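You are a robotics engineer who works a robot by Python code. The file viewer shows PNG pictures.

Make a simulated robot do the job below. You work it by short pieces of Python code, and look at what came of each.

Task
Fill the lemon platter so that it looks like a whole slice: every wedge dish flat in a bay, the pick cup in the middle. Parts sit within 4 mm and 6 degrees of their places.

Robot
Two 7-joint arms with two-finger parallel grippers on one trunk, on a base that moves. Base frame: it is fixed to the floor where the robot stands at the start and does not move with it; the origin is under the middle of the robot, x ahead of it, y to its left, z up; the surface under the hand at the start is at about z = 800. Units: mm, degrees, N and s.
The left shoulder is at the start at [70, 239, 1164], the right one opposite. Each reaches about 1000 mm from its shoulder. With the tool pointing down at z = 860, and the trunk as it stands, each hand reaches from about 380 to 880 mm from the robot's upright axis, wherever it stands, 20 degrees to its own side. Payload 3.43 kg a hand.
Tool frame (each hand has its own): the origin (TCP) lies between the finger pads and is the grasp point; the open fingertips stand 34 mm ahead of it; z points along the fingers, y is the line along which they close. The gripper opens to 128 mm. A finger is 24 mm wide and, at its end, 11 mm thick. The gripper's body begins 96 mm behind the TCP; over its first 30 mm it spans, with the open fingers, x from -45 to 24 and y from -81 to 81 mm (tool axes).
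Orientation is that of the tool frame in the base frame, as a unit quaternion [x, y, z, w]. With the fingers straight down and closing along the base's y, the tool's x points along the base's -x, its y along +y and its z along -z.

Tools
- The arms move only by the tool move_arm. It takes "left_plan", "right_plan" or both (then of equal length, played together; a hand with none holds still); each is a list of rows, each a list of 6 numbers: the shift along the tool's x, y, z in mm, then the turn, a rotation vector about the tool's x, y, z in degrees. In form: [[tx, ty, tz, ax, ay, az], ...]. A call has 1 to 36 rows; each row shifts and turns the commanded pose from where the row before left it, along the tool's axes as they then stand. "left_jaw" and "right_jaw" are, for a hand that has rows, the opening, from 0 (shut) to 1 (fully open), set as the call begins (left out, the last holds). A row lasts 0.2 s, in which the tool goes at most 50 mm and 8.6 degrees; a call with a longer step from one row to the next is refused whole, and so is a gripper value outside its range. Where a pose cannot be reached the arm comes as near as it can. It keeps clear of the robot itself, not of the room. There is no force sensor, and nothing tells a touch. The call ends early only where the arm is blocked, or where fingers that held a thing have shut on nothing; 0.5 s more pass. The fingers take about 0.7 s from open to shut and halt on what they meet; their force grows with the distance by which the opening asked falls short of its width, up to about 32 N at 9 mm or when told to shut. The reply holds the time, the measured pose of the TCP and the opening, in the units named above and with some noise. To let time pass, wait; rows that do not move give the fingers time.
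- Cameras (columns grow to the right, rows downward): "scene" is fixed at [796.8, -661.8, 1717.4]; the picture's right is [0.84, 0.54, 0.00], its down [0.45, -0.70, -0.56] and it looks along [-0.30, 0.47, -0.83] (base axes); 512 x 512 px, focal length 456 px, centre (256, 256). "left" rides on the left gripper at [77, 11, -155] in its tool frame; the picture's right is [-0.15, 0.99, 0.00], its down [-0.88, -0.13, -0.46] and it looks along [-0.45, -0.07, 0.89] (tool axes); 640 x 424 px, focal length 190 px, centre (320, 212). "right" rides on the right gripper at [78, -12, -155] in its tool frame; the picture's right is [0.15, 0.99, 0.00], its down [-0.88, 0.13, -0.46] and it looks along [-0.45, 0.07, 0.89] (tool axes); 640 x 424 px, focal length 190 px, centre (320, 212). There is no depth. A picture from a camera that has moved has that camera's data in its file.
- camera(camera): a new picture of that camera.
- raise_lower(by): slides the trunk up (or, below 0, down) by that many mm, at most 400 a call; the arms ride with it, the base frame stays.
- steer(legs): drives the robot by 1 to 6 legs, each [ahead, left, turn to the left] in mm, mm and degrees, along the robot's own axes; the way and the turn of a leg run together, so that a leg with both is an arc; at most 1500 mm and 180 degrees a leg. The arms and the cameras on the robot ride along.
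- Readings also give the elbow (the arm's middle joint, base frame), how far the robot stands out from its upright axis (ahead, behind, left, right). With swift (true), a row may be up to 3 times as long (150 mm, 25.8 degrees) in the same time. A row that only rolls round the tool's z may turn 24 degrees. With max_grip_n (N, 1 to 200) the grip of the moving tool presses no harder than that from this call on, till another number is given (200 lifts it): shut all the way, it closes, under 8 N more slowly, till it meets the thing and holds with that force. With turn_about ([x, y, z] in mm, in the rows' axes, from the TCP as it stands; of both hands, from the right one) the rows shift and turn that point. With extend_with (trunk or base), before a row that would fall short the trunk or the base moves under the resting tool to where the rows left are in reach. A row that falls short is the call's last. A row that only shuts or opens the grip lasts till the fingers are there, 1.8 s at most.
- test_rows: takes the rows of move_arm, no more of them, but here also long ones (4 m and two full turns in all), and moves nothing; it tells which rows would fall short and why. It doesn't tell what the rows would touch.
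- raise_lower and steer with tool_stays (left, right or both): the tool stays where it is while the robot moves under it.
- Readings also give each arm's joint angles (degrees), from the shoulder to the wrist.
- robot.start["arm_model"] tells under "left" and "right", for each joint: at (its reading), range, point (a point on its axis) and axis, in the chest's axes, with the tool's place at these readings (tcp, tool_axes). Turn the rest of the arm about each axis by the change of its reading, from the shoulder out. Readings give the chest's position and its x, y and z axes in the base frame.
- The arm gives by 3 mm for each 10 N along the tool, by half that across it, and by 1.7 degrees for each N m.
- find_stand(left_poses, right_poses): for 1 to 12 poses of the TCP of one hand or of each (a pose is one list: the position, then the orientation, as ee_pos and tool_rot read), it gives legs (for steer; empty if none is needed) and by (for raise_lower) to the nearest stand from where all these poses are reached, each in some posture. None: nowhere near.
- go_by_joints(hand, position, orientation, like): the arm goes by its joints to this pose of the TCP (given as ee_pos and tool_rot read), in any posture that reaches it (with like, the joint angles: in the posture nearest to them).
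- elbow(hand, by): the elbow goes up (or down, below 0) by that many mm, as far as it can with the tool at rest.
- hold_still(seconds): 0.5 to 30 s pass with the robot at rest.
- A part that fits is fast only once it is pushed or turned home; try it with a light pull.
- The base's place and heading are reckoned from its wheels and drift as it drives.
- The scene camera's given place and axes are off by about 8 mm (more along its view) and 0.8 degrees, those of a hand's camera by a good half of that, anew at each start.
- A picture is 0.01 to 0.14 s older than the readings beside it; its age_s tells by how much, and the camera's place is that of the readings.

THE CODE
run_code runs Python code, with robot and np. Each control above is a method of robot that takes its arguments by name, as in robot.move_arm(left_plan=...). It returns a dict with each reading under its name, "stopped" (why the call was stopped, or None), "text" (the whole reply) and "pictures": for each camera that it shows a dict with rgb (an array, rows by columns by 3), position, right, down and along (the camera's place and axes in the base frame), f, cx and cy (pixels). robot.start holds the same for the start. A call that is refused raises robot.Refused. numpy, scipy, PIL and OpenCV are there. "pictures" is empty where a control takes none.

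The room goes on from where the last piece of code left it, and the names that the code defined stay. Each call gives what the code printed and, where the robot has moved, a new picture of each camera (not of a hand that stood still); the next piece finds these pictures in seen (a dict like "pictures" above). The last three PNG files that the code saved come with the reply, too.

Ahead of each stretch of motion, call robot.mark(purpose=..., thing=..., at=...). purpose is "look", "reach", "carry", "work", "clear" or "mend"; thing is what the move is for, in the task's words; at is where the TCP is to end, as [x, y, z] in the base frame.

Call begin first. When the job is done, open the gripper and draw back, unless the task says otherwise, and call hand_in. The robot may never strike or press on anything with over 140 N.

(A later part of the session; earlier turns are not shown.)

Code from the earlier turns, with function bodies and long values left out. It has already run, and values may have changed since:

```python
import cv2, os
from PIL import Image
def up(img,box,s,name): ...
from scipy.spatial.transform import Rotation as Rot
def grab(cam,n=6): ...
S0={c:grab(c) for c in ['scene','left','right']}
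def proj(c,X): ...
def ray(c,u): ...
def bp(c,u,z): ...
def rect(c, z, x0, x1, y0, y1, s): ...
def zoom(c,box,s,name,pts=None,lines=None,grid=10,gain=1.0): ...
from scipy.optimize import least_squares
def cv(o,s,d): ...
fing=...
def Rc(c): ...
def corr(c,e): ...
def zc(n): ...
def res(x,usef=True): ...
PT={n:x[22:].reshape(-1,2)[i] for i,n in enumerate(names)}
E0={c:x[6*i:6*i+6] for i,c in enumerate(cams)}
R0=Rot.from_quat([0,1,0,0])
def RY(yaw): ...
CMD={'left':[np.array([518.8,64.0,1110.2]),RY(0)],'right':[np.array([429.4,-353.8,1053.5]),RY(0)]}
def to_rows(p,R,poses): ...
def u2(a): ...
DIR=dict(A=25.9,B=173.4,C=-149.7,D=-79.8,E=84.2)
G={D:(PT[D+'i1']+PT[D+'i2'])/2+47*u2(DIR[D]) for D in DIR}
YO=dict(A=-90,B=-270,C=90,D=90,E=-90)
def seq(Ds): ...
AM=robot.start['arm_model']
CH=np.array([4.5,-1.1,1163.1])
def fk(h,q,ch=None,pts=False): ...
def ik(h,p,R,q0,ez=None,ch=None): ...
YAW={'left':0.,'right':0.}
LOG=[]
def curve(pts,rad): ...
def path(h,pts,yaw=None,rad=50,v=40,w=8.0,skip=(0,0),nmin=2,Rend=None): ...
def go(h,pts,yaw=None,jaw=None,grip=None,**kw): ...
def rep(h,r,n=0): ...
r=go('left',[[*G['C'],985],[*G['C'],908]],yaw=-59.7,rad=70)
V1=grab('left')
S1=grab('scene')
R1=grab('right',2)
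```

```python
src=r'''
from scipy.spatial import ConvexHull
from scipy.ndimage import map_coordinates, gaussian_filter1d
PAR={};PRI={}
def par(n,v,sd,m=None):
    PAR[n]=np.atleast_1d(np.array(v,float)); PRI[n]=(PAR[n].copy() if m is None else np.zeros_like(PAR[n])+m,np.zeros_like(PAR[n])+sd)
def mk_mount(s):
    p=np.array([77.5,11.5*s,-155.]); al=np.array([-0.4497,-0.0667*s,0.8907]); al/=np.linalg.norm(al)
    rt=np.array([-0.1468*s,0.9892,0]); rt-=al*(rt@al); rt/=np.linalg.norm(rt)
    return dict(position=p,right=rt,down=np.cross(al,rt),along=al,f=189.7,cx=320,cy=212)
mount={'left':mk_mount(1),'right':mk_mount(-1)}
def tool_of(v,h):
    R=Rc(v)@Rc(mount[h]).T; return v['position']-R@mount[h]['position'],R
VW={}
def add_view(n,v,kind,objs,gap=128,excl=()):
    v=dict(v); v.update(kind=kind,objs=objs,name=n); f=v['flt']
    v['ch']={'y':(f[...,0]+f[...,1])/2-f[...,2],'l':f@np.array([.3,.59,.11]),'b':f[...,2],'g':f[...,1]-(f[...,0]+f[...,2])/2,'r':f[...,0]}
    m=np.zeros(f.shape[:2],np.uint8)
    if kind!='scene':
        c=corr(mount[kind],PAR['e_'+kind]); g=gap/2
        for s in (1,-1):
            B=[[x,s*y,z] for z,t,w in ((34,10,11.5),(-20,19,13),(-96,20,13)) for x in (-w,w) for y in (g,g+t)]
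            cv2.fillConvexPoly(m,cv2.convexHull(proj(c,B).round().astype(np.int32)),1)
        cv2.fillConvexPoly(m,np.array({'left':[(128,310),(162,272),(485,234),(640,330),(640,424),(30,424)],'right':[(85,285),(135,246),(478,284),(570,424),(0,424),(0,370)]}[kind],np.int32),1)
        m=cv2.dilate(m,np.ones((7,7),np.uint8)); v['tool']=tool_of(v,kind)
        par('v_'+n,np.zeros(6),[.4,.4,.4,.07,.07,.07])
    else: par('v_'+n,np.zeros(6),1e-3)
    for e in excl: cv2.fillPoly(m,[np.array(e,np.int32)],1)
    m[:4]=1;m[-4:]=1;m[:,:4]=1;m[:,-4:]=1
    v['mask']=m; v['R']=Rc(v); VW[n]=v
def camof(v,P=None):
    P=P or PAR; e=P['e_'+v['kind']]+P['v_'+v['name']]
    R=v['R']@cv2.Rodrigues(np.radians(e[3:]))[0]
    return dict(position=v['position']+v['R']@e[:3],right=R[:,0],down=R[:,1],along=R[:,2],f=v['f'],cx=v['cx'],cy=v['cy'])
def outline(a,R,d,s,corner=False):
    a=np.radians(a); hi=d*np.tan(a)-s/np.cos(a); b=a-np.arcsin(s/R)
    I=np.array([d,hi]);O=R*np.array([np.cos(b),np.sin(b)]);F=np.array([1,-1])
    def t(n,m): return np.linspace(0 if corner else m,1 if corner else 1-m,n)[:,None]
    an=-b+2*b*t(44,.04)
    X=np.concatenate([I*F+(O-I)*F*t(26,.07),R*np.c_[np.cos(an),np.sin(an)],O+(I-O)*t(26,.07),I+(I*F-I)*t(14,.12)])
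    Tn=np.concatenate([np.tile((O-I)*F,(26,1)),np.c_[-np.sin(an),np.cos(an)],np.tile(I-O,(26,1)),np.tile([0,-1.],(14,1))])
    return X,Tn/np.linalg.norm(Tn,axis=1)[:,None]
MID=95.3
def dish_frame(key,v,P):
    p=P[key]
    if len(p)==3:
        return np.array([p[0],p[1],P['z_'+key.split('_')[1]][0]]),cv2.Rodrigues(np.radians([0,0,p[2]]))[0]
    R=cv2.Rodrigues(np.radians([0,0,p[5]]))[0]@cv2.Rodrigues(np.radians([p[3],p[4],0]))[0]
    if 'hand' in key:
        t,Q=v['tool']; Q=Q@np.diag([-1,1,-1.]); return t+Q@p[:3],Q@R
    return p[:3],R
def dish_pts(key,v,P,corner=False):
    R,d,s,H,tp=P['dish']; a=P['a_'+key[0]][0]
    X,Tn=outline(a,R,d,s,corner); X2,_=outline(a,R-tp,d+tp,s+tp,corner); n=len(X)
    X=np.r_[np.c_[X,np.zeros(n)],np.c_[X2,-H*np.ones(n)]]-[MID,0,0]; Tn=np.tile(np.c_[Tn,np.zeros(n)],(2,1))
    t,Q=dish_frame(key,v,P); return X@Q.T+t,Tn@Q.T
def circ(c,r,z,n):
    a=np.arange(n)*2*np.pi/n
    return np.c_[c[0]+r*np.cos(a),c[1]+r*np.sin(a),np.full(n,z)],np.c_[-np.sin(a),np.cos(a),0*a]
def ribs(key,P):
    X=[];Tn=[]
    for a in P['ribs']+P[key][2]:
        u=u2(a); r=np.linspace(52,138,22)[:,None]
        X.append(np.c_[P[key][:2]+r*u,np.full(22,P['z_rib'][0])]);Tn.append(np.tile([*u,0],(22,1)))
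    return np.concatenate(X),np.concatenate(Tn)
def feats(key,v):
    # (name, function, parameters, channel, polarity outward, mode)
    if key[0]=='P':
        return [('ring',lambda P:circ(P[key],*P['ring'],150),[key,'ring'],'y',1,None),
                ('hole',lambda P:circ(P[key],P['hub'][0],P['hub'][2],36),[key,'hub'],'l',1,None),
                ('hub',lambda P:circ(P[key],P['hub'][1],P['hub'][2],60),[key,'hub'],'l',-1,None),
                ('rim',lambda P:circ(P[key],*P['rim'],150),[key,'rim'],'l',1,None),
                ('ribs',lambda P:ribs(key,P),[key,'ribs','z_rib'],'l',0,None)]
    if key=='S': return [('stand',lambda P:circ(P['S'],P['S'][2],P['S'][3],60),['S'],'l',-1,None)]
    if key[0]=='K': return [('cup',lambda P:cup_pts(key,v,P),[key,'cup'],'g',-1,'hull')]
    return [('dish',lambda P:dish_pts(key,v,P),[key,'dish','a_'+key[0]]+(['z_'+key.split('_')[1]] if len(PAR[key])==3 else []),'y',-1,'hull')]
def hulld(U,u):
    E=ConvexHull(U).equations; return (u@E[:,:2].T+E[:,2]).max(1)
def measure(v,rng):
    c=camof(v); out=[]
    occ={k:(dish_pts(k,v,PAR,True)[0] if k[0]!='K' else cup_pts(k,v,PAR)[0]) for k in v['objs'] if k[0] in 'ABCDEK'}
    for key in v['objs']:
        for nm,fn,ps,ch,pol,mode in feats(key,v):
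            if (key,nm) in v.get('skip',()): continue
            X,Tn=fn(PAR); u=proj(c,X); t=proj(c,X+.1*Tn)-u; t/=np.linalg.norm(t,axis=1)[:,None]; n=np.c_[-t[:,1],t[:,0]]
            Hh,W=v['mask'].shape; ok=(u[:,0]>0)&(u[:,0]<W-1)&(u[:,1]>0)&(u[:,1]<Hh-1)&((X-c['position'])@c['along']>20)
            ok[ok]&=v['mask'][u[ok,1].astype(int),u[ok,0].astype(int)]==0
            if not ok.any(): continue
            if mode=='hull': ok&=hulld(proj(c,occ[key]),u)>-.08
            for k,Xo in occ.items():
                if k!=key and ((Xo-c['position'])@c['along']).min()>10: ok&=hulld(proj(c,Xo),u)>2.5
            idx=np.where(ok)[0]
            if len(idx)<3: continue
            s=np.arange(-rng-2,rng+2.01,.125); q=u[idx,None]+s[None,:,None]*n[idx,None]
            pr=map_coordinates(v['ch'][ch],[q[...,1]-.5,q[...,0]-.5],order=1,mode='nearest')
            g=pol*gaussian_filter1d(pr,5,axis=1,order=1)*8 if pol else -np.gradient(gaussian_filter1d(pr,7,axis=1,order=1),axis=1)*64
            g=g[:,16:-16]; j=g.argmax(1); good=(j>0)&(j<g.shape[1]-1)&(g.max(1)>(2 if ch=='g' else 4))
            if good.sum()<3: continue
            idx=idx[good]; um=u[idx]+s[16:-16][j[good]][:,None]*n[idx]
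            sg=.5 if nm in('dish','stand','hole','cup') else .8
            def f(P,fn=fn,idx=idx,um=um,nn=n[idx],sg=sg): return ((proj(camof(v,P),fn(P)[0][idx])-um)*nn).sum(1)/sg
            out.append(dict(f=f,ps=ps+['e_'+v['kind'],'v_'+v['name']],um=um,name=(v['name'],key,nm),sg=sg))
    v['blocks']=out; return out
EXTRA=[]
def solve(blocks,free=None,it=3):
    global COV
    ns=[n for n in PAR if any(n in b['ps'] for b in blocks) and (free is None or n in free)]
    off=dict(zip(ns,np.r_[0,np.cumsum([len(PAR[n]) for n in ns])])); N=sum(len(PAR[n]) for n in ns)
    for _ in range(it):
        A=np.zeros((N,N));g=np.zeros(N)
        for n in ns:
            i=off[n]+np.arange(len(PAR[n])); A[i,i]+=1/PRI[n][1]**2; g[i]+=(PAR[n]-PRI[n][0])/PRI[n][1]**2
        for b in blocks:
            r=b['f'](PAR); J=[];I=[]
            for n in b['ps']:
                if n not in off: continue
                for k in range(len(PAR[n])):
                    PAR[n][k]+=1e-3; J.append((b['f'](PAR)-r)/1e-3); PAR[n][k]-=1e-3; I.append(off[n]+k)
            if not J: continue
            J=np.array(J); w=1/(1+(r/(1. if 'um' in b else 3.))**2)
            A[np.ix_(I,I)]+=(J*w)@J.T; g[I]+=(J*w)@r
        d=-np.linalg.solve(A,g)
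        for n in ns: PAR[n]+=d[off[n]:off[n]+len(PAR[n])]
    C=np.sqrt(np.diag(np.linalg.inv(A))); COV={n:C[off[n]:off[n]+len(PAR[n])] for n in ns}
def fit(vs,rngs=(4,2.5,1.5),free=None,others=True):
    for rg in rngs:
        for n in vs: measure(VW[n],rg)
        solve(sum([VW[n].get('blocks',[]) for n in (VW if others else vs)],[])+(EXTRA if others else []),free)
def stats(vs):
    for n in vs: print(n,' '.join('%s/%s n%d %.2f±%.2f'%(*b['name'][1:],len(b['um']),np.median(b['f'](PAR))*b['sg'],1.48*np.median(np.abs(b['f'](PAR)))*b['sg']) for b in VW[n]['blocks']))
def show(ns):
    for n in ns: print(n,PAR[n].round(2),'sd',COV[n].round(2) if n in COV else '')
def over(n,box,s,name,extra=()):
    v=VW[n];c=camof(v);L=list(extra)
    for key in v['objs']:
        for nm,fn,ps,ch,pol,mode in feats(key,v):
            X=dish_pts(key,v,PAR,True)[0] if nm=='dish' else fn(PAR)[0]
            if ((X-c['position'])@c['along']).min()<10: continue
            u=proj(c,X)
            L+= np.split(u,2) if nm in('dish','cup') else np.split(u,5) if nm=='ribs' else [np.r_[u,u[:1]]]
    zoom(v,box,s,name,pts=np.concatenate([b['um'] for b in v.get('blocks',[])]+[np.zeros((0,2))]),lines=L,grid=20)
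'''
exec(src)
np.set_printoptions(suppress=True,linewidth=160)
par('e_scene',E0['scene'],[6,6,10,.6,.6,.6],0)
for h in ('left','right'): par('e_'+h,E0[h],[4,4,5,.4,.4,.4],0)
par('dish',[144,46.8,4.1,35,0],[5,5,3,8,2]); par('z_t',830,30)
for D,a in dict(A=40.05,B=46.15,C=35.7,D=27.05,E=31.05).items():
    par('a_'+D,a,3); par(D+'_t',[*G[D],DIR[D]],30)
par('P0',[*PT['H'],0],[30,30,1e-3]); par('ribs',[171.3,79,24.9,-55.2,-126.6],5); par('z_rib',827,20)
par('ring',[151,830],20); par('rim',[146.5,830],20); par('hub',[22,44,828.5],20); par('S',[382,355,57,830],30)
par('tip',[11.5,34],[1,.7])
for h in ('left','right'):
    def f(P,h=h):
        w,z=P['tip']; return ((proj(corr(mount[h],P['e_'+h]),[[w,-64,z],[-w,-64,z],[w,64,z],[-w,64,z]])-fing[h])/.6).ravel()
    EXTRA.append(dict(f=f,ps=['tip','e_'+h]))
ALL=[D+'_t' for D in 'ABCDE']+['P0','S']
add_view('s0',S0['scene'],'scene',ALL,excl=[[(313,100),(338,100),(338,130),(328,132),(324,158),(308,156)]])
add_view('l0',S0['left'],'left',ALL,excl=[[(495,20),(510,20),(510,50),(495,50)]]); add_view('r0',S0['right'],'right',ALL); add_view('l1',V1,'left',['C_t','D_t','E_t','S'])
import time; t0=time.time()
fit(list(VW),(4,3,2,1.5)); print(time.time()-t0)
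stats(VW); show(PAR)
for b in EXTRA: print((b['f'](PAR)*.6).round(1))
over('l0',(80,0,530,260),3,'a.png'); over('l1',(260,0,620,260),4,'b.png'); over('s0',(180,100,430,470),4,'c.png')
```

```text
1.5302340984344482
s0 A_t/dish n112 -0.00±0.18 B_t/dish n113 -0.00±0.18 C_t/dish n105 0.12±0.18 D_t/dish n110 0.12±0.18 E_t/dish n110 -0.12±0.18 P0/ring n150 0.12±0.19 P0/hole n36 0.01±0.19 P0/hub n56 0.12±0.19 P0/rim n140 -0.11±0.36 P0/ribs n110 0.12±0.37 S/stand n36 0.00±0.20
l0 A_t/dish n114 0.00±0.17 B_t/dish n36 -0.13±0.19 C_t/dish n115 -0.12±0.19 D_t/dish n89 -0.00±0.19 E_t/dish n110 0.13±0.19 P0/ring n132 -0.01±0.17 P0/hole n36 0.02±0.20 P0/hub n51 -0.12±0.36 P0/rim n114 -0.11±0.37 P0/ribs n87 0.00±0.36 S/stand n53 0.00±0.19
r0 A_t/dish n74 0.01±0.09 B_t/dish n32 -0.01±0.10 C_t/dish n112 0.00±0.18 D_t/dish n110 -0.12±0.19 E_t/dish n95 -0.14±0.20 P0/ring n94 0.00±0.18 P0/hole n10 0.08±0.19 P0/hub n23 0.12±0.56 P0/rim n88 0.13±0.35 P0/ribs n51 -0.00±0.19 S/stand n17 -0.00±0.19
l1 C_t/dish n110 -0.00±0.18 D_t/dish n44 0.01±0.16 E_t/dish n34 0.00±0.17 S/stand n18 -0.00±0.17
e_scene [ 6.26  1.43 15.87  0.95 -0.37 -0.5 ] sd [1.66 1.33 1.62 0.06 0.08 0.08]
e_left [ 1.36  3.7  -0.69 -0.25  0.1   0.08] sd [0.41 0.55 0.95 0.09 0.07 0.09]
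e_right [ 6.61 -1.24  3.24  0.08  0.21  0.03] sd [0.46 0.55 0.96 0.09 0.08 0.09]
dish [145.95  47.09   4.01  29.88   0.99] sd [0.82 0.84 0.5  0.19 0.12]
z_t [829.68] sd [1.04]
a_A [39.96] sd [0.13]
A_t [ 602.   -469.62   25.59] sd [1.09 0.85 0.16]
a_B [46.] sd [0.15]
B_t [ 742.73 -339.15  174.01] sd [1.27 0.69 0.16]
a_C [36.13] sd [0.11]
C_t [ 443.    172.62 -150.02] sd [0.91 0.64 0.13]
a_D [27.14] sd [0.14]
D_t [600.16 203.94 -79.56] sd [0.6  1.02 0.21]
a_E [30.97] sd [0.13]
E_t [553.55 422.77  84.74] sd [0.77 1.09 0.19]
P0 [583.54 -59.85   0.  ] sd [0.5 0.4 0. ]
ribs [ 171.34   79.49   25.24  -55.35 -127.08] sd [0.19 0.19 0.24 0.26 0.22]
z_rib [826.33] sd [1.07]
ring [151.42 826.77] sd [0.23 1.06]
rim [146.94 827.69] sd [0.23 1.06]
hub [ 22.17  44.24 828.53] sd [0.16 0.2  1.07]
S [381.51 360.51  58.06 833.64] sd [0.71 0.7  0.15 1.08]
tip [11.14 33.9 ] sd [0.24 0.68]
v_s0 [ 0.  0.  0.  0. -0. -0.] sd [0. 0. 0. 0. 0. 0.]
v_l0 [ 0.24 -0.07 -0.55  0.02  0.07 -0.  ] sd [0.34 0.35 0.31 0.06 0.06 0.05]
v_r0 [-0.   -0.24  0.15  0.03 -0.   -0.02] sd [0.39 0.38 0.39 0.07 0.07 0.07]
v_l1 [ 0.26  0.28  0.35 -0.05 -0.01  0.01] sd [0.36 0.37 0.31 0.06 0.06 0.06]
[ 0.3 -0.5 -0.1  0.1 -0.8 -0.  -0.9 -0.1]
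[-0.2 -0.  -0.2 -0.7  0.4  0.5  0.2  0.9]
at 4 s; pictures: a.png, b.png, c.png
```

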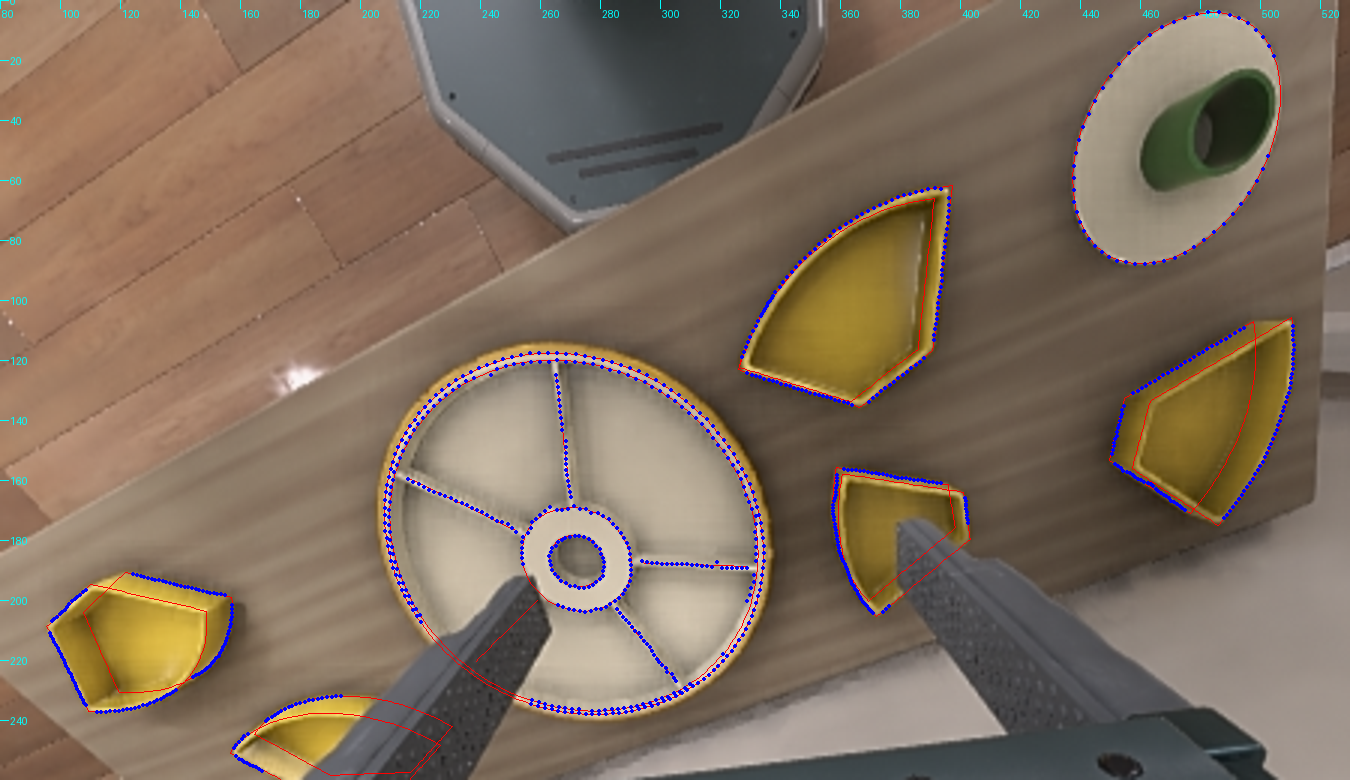

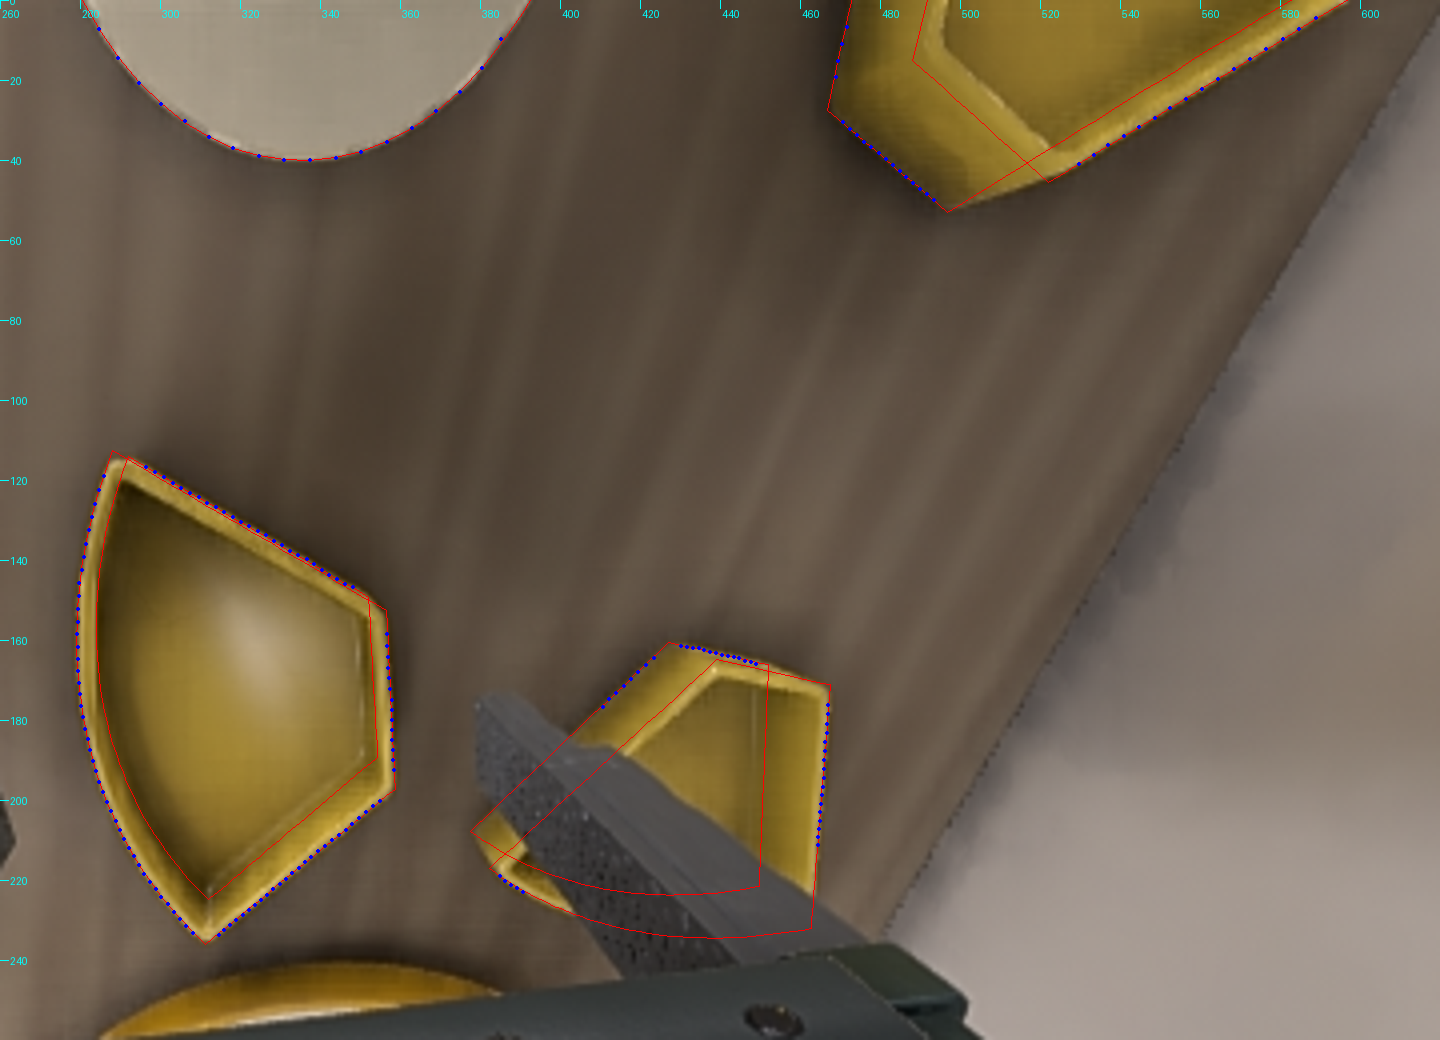

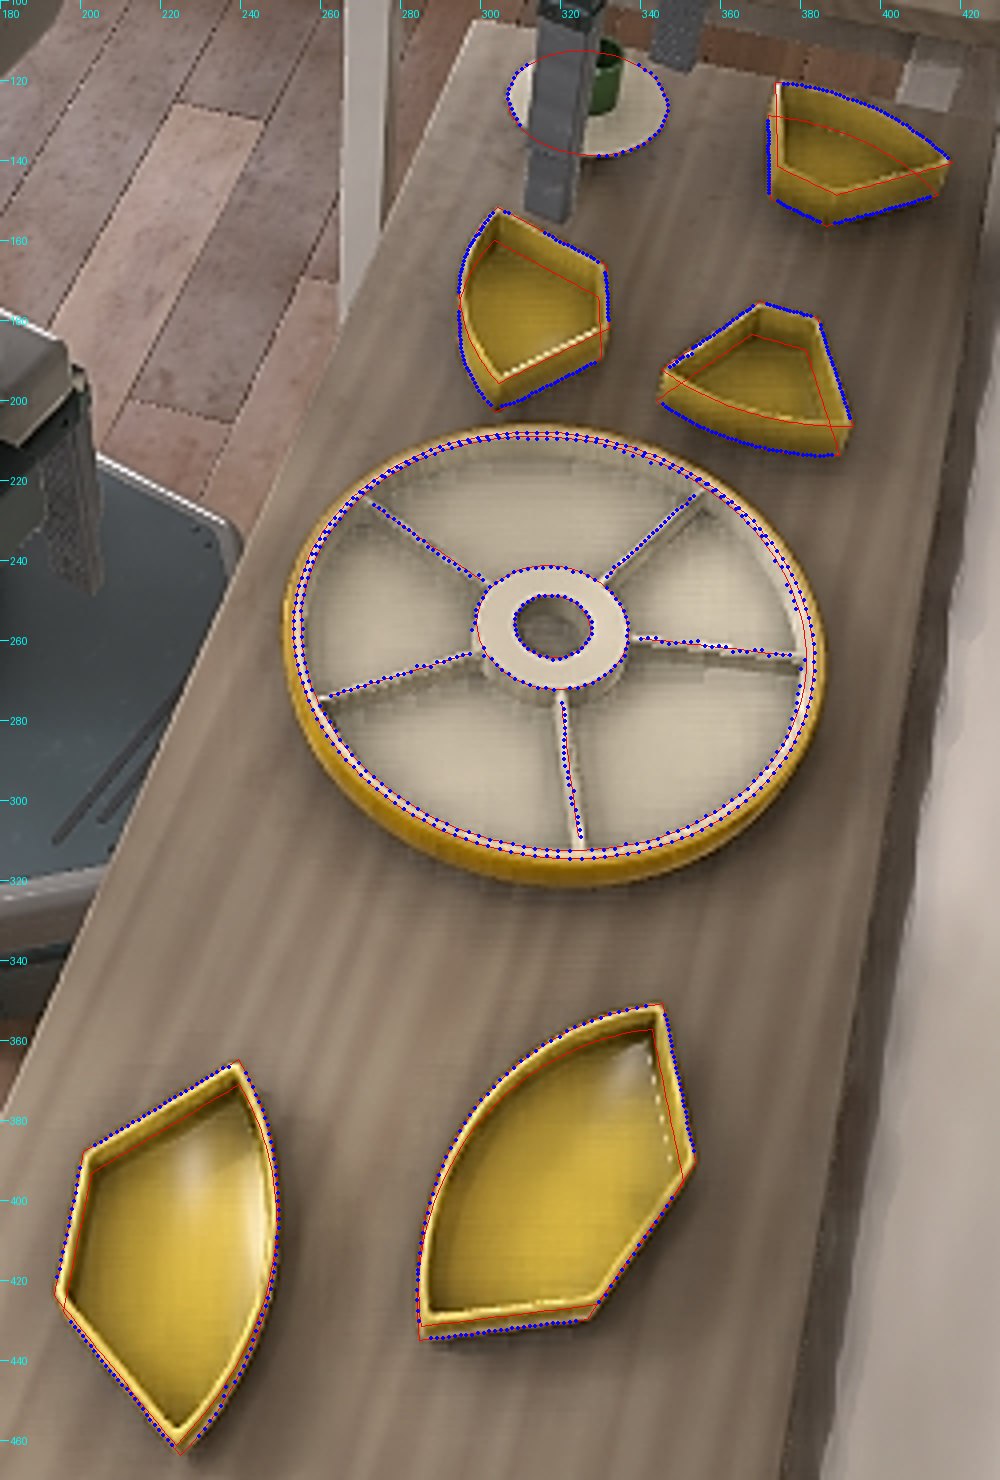

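```python
def unwrap(n,r,z0,z1,a0=0,a1=360):
    v=VW[n];c=camof(v);a=np.radians(np.arange(a0,a1,.3));z=np.arange(z1,z0,-.2)
    A,Z=np.meshgrid(a,z);u=proj(c,np.stack([PAR['P0'][0]+r*np.cos(A),PAR['P0'][1]+r*np.sin(A),Z],-1)).astype(np.float32)
    im=cv2.remap(v['rgb'],u[...,0]-.5,u[...,1]-.5,cv2.INTER_CUBIC).copy()
    for zz in range(800,835,5):
        y=int((z1-zz)*5)
        for x in range(0,im.shape[1],100): cv2.line(im,(x,y),(x+8,y),(255,0,0))
        cv2.putText(im,str(zz),(10,y+4),0,.35,(0,0,255))
    return im
Image.fromarray(np.concatenate([unwrap(n,r,795,835) for n in ('s0','l0','r0') for r in (146.9,44.2)])).save('a.png')
Image.fromarray(np.concatenate([unwrap(n,22.2,795,835) for n in ('s0','l0','r0')])).save('b.png')
t,Q=VW['l1']['tool']; print(t,np.degrees((Rot.from_matrix(Q)*CMD['left'][1].inv()).as_rotvec()))
for n in ('l0','r0'):
    t,Q=VW[n]['tool']; print(t,np.degrees((Rot.from_matrix(Q)*R0.inv()).as_rotvec()))
```

```text
[439.66280383 173.53771056 909.28498253] [0.21158962 0.09372091 0.35226981]
[ 518.74297771   63.76679485 1109.35921935] [0.02588629 0.0263455  0.0715584 ]
[ 430.188342   -353.67210986 1053.86888563] [ 0.12343822 -0.03233096 -0.00440986]
at 4 s; pictures: a.png, b.png
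```

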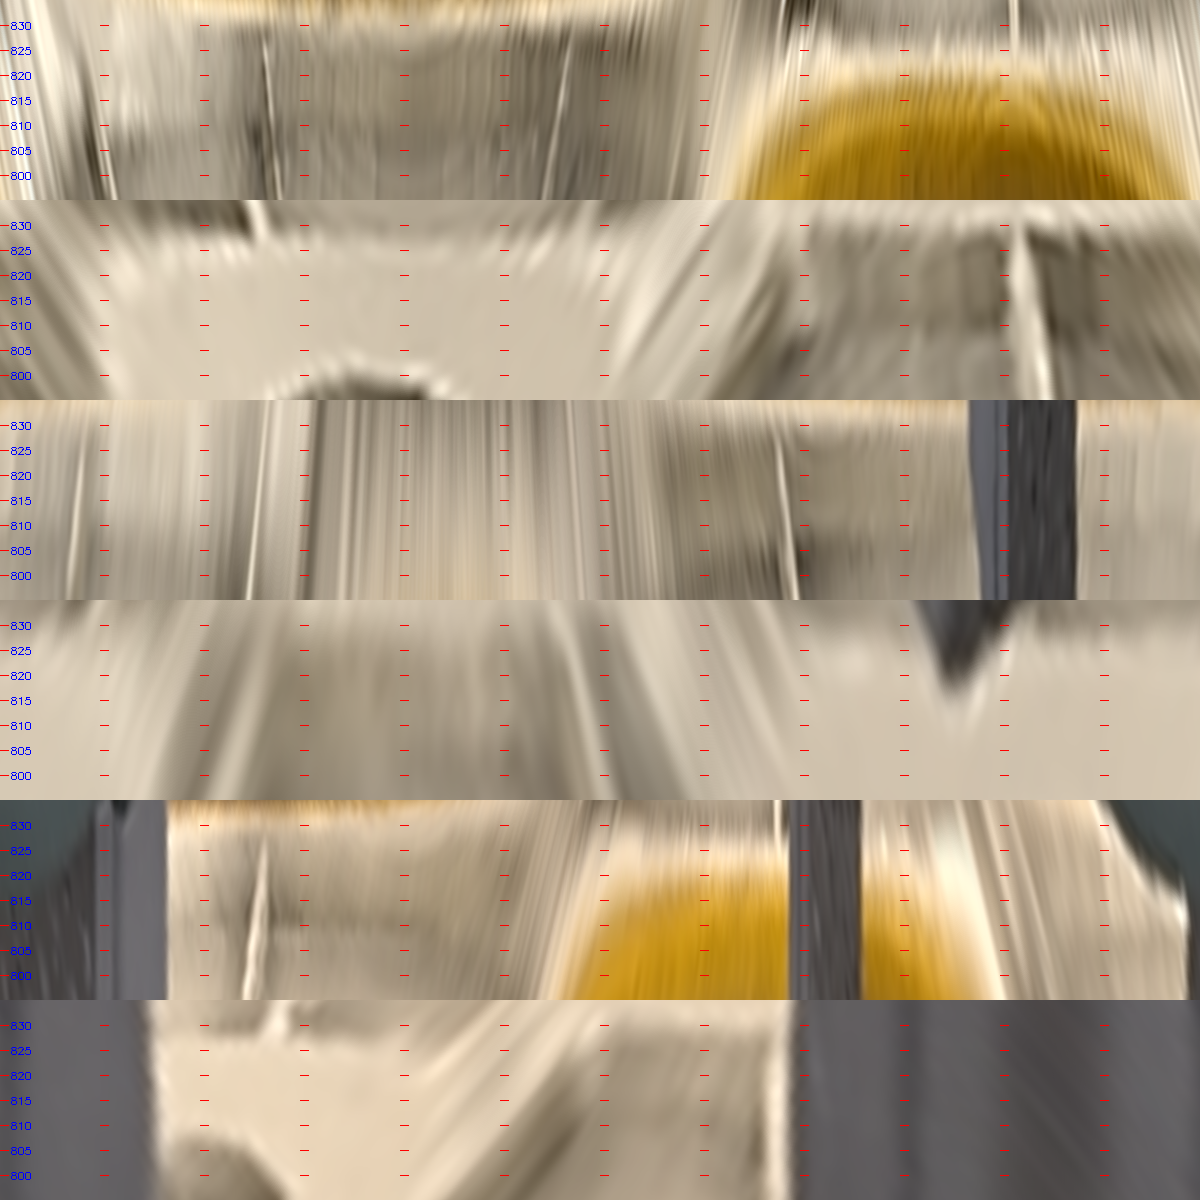

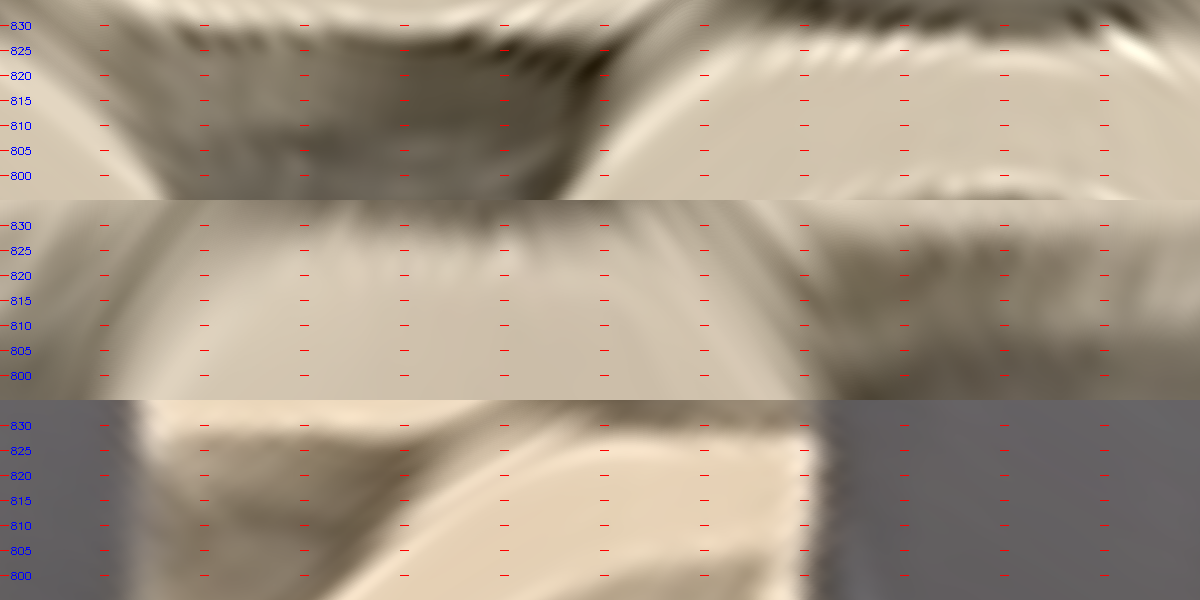

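```python
def yaw_of(Q,near):
    a=np.degrees(np.arctan2(Q[1,1],Q[0,1]))-90; return near+(a-near+180)%360-180
def state(h,v):
    t,Q=tool_of(v,h); print('tool by camera',t.round(1),'minus cmd',(t-CMD[h][0]).round(1),np.degrees((Rot.from_matrix(Q)*CMD[h][1].inv()).as_rotvec()).round(2)); return t,Q
def tool_fit(n):
    # the tool's pose in the frame of the fitted things
    v=VW[n];c=camof(v);m=corr(mount[v['kind']],PAR['e_'+v['kind']]);R=Rc(c)@Rc(m).T
    return c['position']-R@m['position'],R
def grasp_target(h,D,n,depth=9):
    t,Q=tool_fit(n); p=PAR[D+'_t']; R,d=PAR['dish'][:2]
    g=np.array([*(p[:2]+((R+d)/2-MID)*u2(p[2])),PAR['z_t'][0]-depth+34])
    return CMD[h][0]+g-t, YAW[h]+p[2]+YO[D]-yaw_of(Q,YAW[h]), g
p,y,g=grasp_target('left','C','l1'); print(p,y,g)
r=go('left',[p+[0,0,25],p],yaw=y,rad=15,v=25)
V=grab('left'); state('left',V)
add_view('l2',V,'left',['C_t','D_t','E_t','S']); fit(['l2']); stats(['l2']); show(['e_left','C_t','z_t','dish','tip','v_l0','v_l1','v_l2'])
print(tool_fit('l2')[0],grasp_target('left','C','l2'))
over('l2',(220,100,500,280),5,'a.png')
```

```text
[444.19212718 170.39653905 853.51727914] -60.3552690018693 [441.94452825 172.00693325 854.67668603]
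left rows 5 stopped None t 5.3 cmd [444.2 170.4 853.5] read-cmd [-0.4  1.9  3.2] [-0.1   0.06  0.1 ] gap 128.1 q [81.2, 43.3, -92.3, 131.7, -100.4, 87.9, -151.6]
tool by camera [443.3 172.  855.6] minus cmd [-0.9  1.6  2.1] [-0.33  0.05  0.15]
l2 C_t/dish n102 0.00±0.18 D_t/dish n41 -0.00±0.19 E_t/dish n11 -0.12±0.17 S/stand n6 0.00±0.01
e_left [ 1.2   3.76 -0.74 -0.22  0.1   0.1 ] sd [0.39 0.53 0.93 0.08 0.07 0.09]
C_t [ 443.01  172.05 -150.  ] sd [0.8  0.56 0.12]
z_t [830.23] sd [0.99]
dish [145.81  47.24   4.1   29.86   0.83] sd [0.75 0.77 0.45 0.19 0.12]
tip [11.14 33.9 ] sd [0.24 0.68]
v_l0 [ 0.1  -0.02 -0.42  0.01  0.06 -0.03] sd [0.33 0.35 0.29 0.06 0.05 0.05]
v_l1 [ 0.27  0.55  0.44 -0.12 -0.01 -0.01] sd [0.3  0.31 0.27 0.06 0.05 0.05]
v_l2 [-0.05 -0.38 -0.24  0.1  -0.01  0.05] sd [0.3  0.31 0.26 0.06 0.05 0.05]
[442.9744776  172.67993307 855.50797715] (array([443.16489066, 169.15542767, 853.2377624 ]), np.float64(-60.10174020416012), array([441.94724109, 171.43882169, 855.22846042]))
at 5 s; pictures: scene, left, a.png
```

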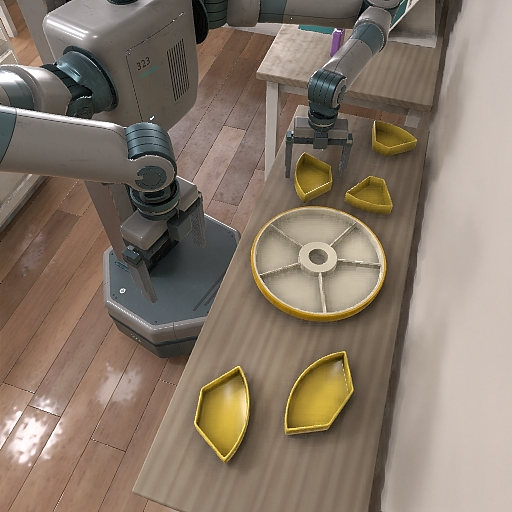

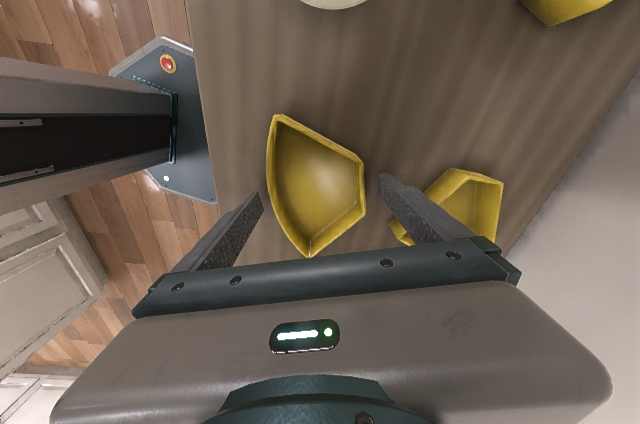

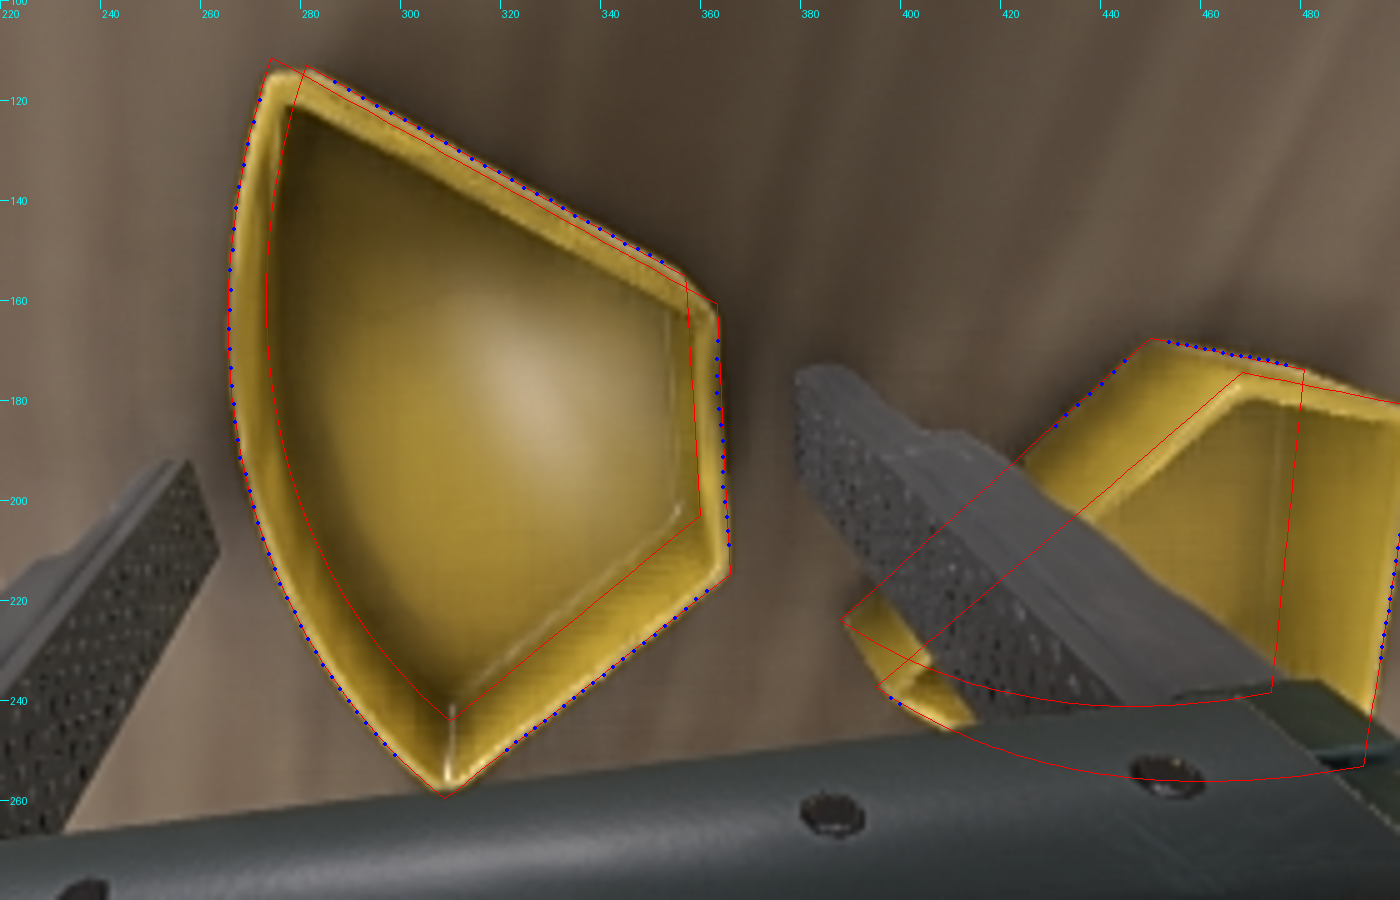

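```python
def jaw(h,j,grip=None):
    a={h+'_plan':[[0]*6],h+'_jaw':j}
    if grip: a['max_grip_n']=grip
    r=robot.move_arm(**a); rep(h,r,1); return r
r=jaw('left',0,22)
V=grab('left'); state('left',V)
par('C_hand',[0,0,-25,-YO['C']],[5,5,5,3,3,3])
add_view('l3',V,'left',['C_hand'],gap=r['left_finger_gap']); fit(['l3'],free=['C_hand'],others=False); stats(['l3']); show(['C_hand'])
over('l3',(220,100,420,280),6,'a.png'); VW.pop('l3');
```

```text
left rows 1 stopped None t 6.6 cmd [444.2 170.4 853.5] read-cmd [-0.5  1.6  3.6] [-0.04  0.16  0.1 ] gap 98.0 q [81.3, 43.2, -92.3, 131.6, -100.2, 88.0, -151.6]
tool by camera [443.4 173.2 855.8] minus cmd [-0.8  2.8  2.3] [-0.12  0.13  0.15]
Traceback (most recent call last):
  File "code13", line 8, in <module>
    par('C_hand',[0,0,-25,-YO['C']],[5,5,5,3,3,3])
    ~~~^^^^^^^^^^^^^^^^^^^^^^^^^^^^^^^^^^^^^^^^^^^
ValueError: operands could not be broadcast together with shapes (4,) (6,)
at 7 s; pictures: scene, left
```

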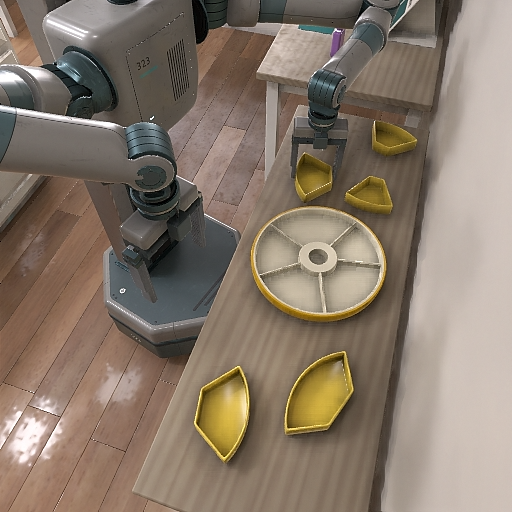

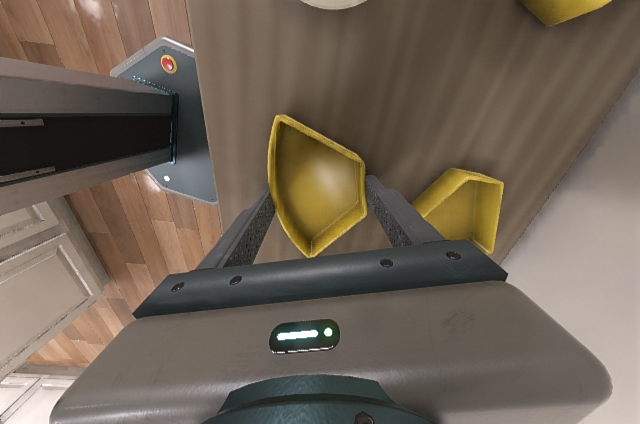

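```python
def inhand(h,D,V,gap,n):
    par(D+'_hand',[0,0,-25,0,0,-YO[D]],[5,5,5,3,3,3])
    add_view(n,V,h,[D+'_hand'],gap=gap); fit([n],free=[D+'_hand'],others=False); stats([n]); show([D+'_hand'])
    over(n,(220,80,420,280),6,'a.png'); VW.pop(n)
inhand('left','C',V,98,'l3')
```

```text
l3 C_hand/dish n79 -0.01±0.16
C_hand [  0.68   1.18 -25.84   0.7    0.4  -89.7 ] sd [0.4  0.31 0.4  0.93 0.92 0.15]
at 7 s; pictures: a.png
```

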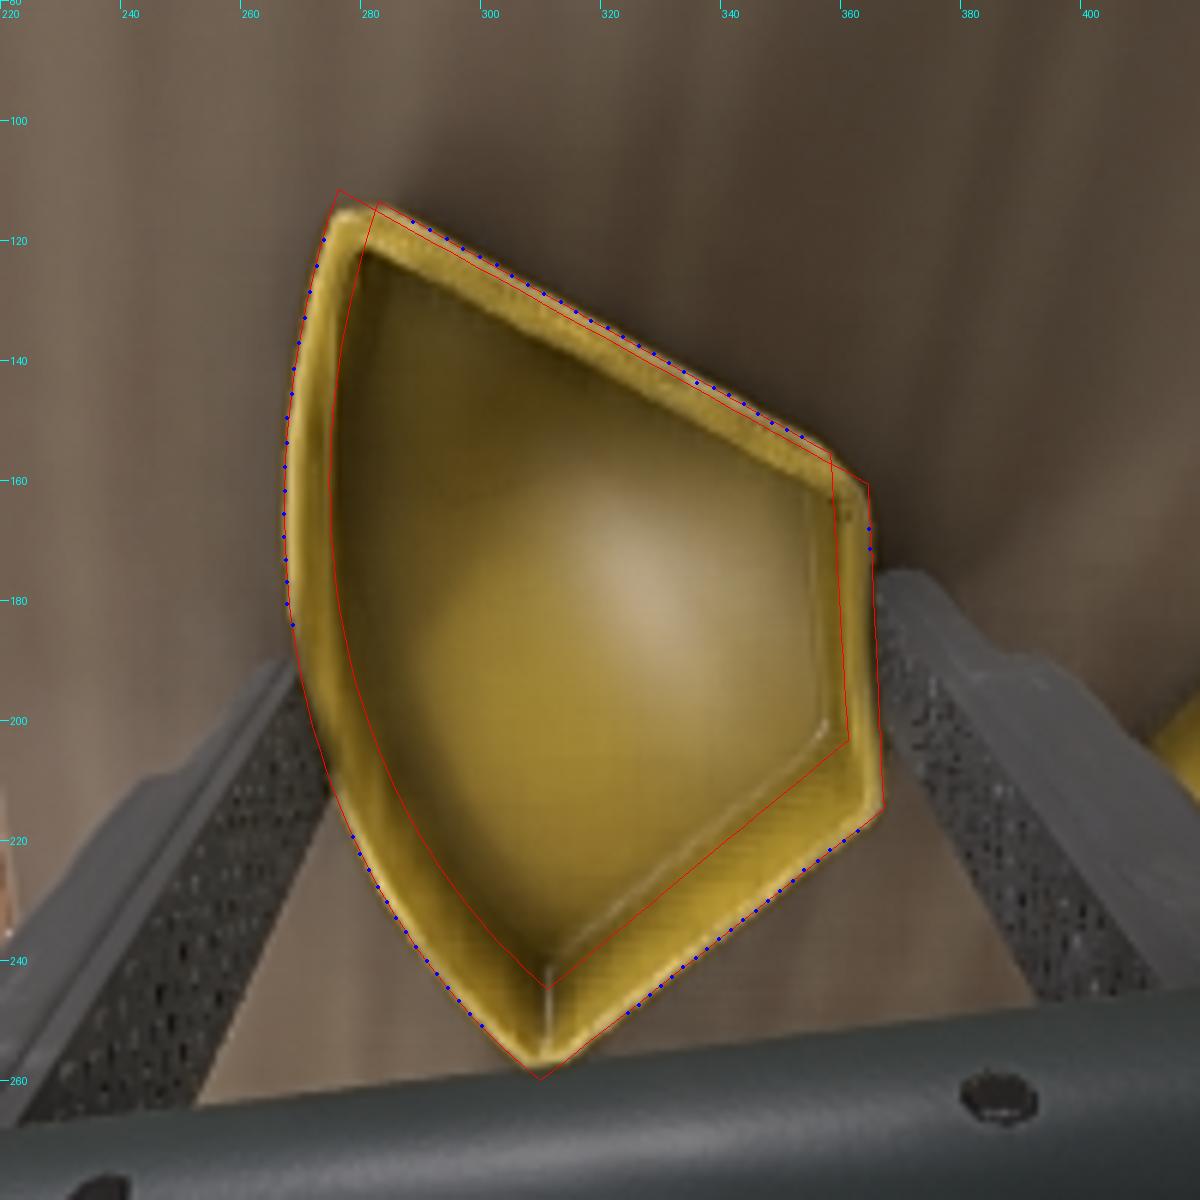

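```python
for D,a in dict(A=40,B=46,C=36,D=27,E=31).items(): par('a_'+D,a,.05)
EXTRA.append(dict(f=lambda P:(-np.diff(P['ribs'])-[92,54,80,72])/.1,ps=['ribs']))
fit([],(1,))
PK='P0'; ZF=808.3
def bay(D):
    phi=np.mean(PAR['ribs']+[0,92,146,226,298])+PAR[PK][2]
    return phi-dict(B=46,D=119,A=186,C=262,E=-31)[D]
def bay_pose(D):
    R,d=PAR['dish'][:2]; a=bay(D); rm=(PAR['hub'][1]+PAR['rim'][0])/2+.15
    return PAR[PK][:2]+(rm-((R+d)/2-MID))*u2(a),a
def place_tool(D,zbot):
    xy,a=bay_pose(D); hp=PAR[D+'_hand']; y=a-hp[5]
    return np.array([*xy,zbot+PAR['dish'][3]])-Rot.from_euler('z',y,degrees=True).apply(hp[:3]),y
p,y=place_tool('C',837); print(p,y,[round(bay(D),2) for D in 'ABCDE'])
robot.mark(purpose='carry',thing='wedge dish',at=place_tool('C',ZF)[0].round(1).tolist())
c=CMD['left'][0]; p=p-[-1,1.8,2]
r=go('left',[[c[0],c[1],935],[p[0],p[1],935],p],yaw=y,rad=[(45,90),(90,35)],skip=(40,25))
V=grab('left'); state('left',V)
inhand('left','C',V,r['left_finger_gap'],'l4')
```

```text
[ 581.40994707 -155.77255125  892.64931705] -1.1027203422727752 [np.float64(-14.81), np.float64(125.19), np.float64(-90.81), np.float64(52.19), np.float64(202.19)]
left rows 14 stopped None t 10.0 cmd [ 582.4 -157.6  890.6] read-cmd [-1.4  0.7  1.9] [-0.   -0.11  0.3 ] gap 97.9 q [86.9, -4.5, -90.7, 76.9, -93.2, 88.7, -99.5]
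tool by camera [ 580.7 -156.   892. ] minus cmd [-1.7  1.6  1.3] [ 0.02 -0.13  0.21]
l4 C_hand/dish n80 0.02±0.31
C_hand [ -0.33  -0.23 -25.36   0.91   3.26 -88.59] sd [0.45 0.48 0.46 1.15 1.34 0.22]
at 10 s; pictures: scene, left, a.png
```

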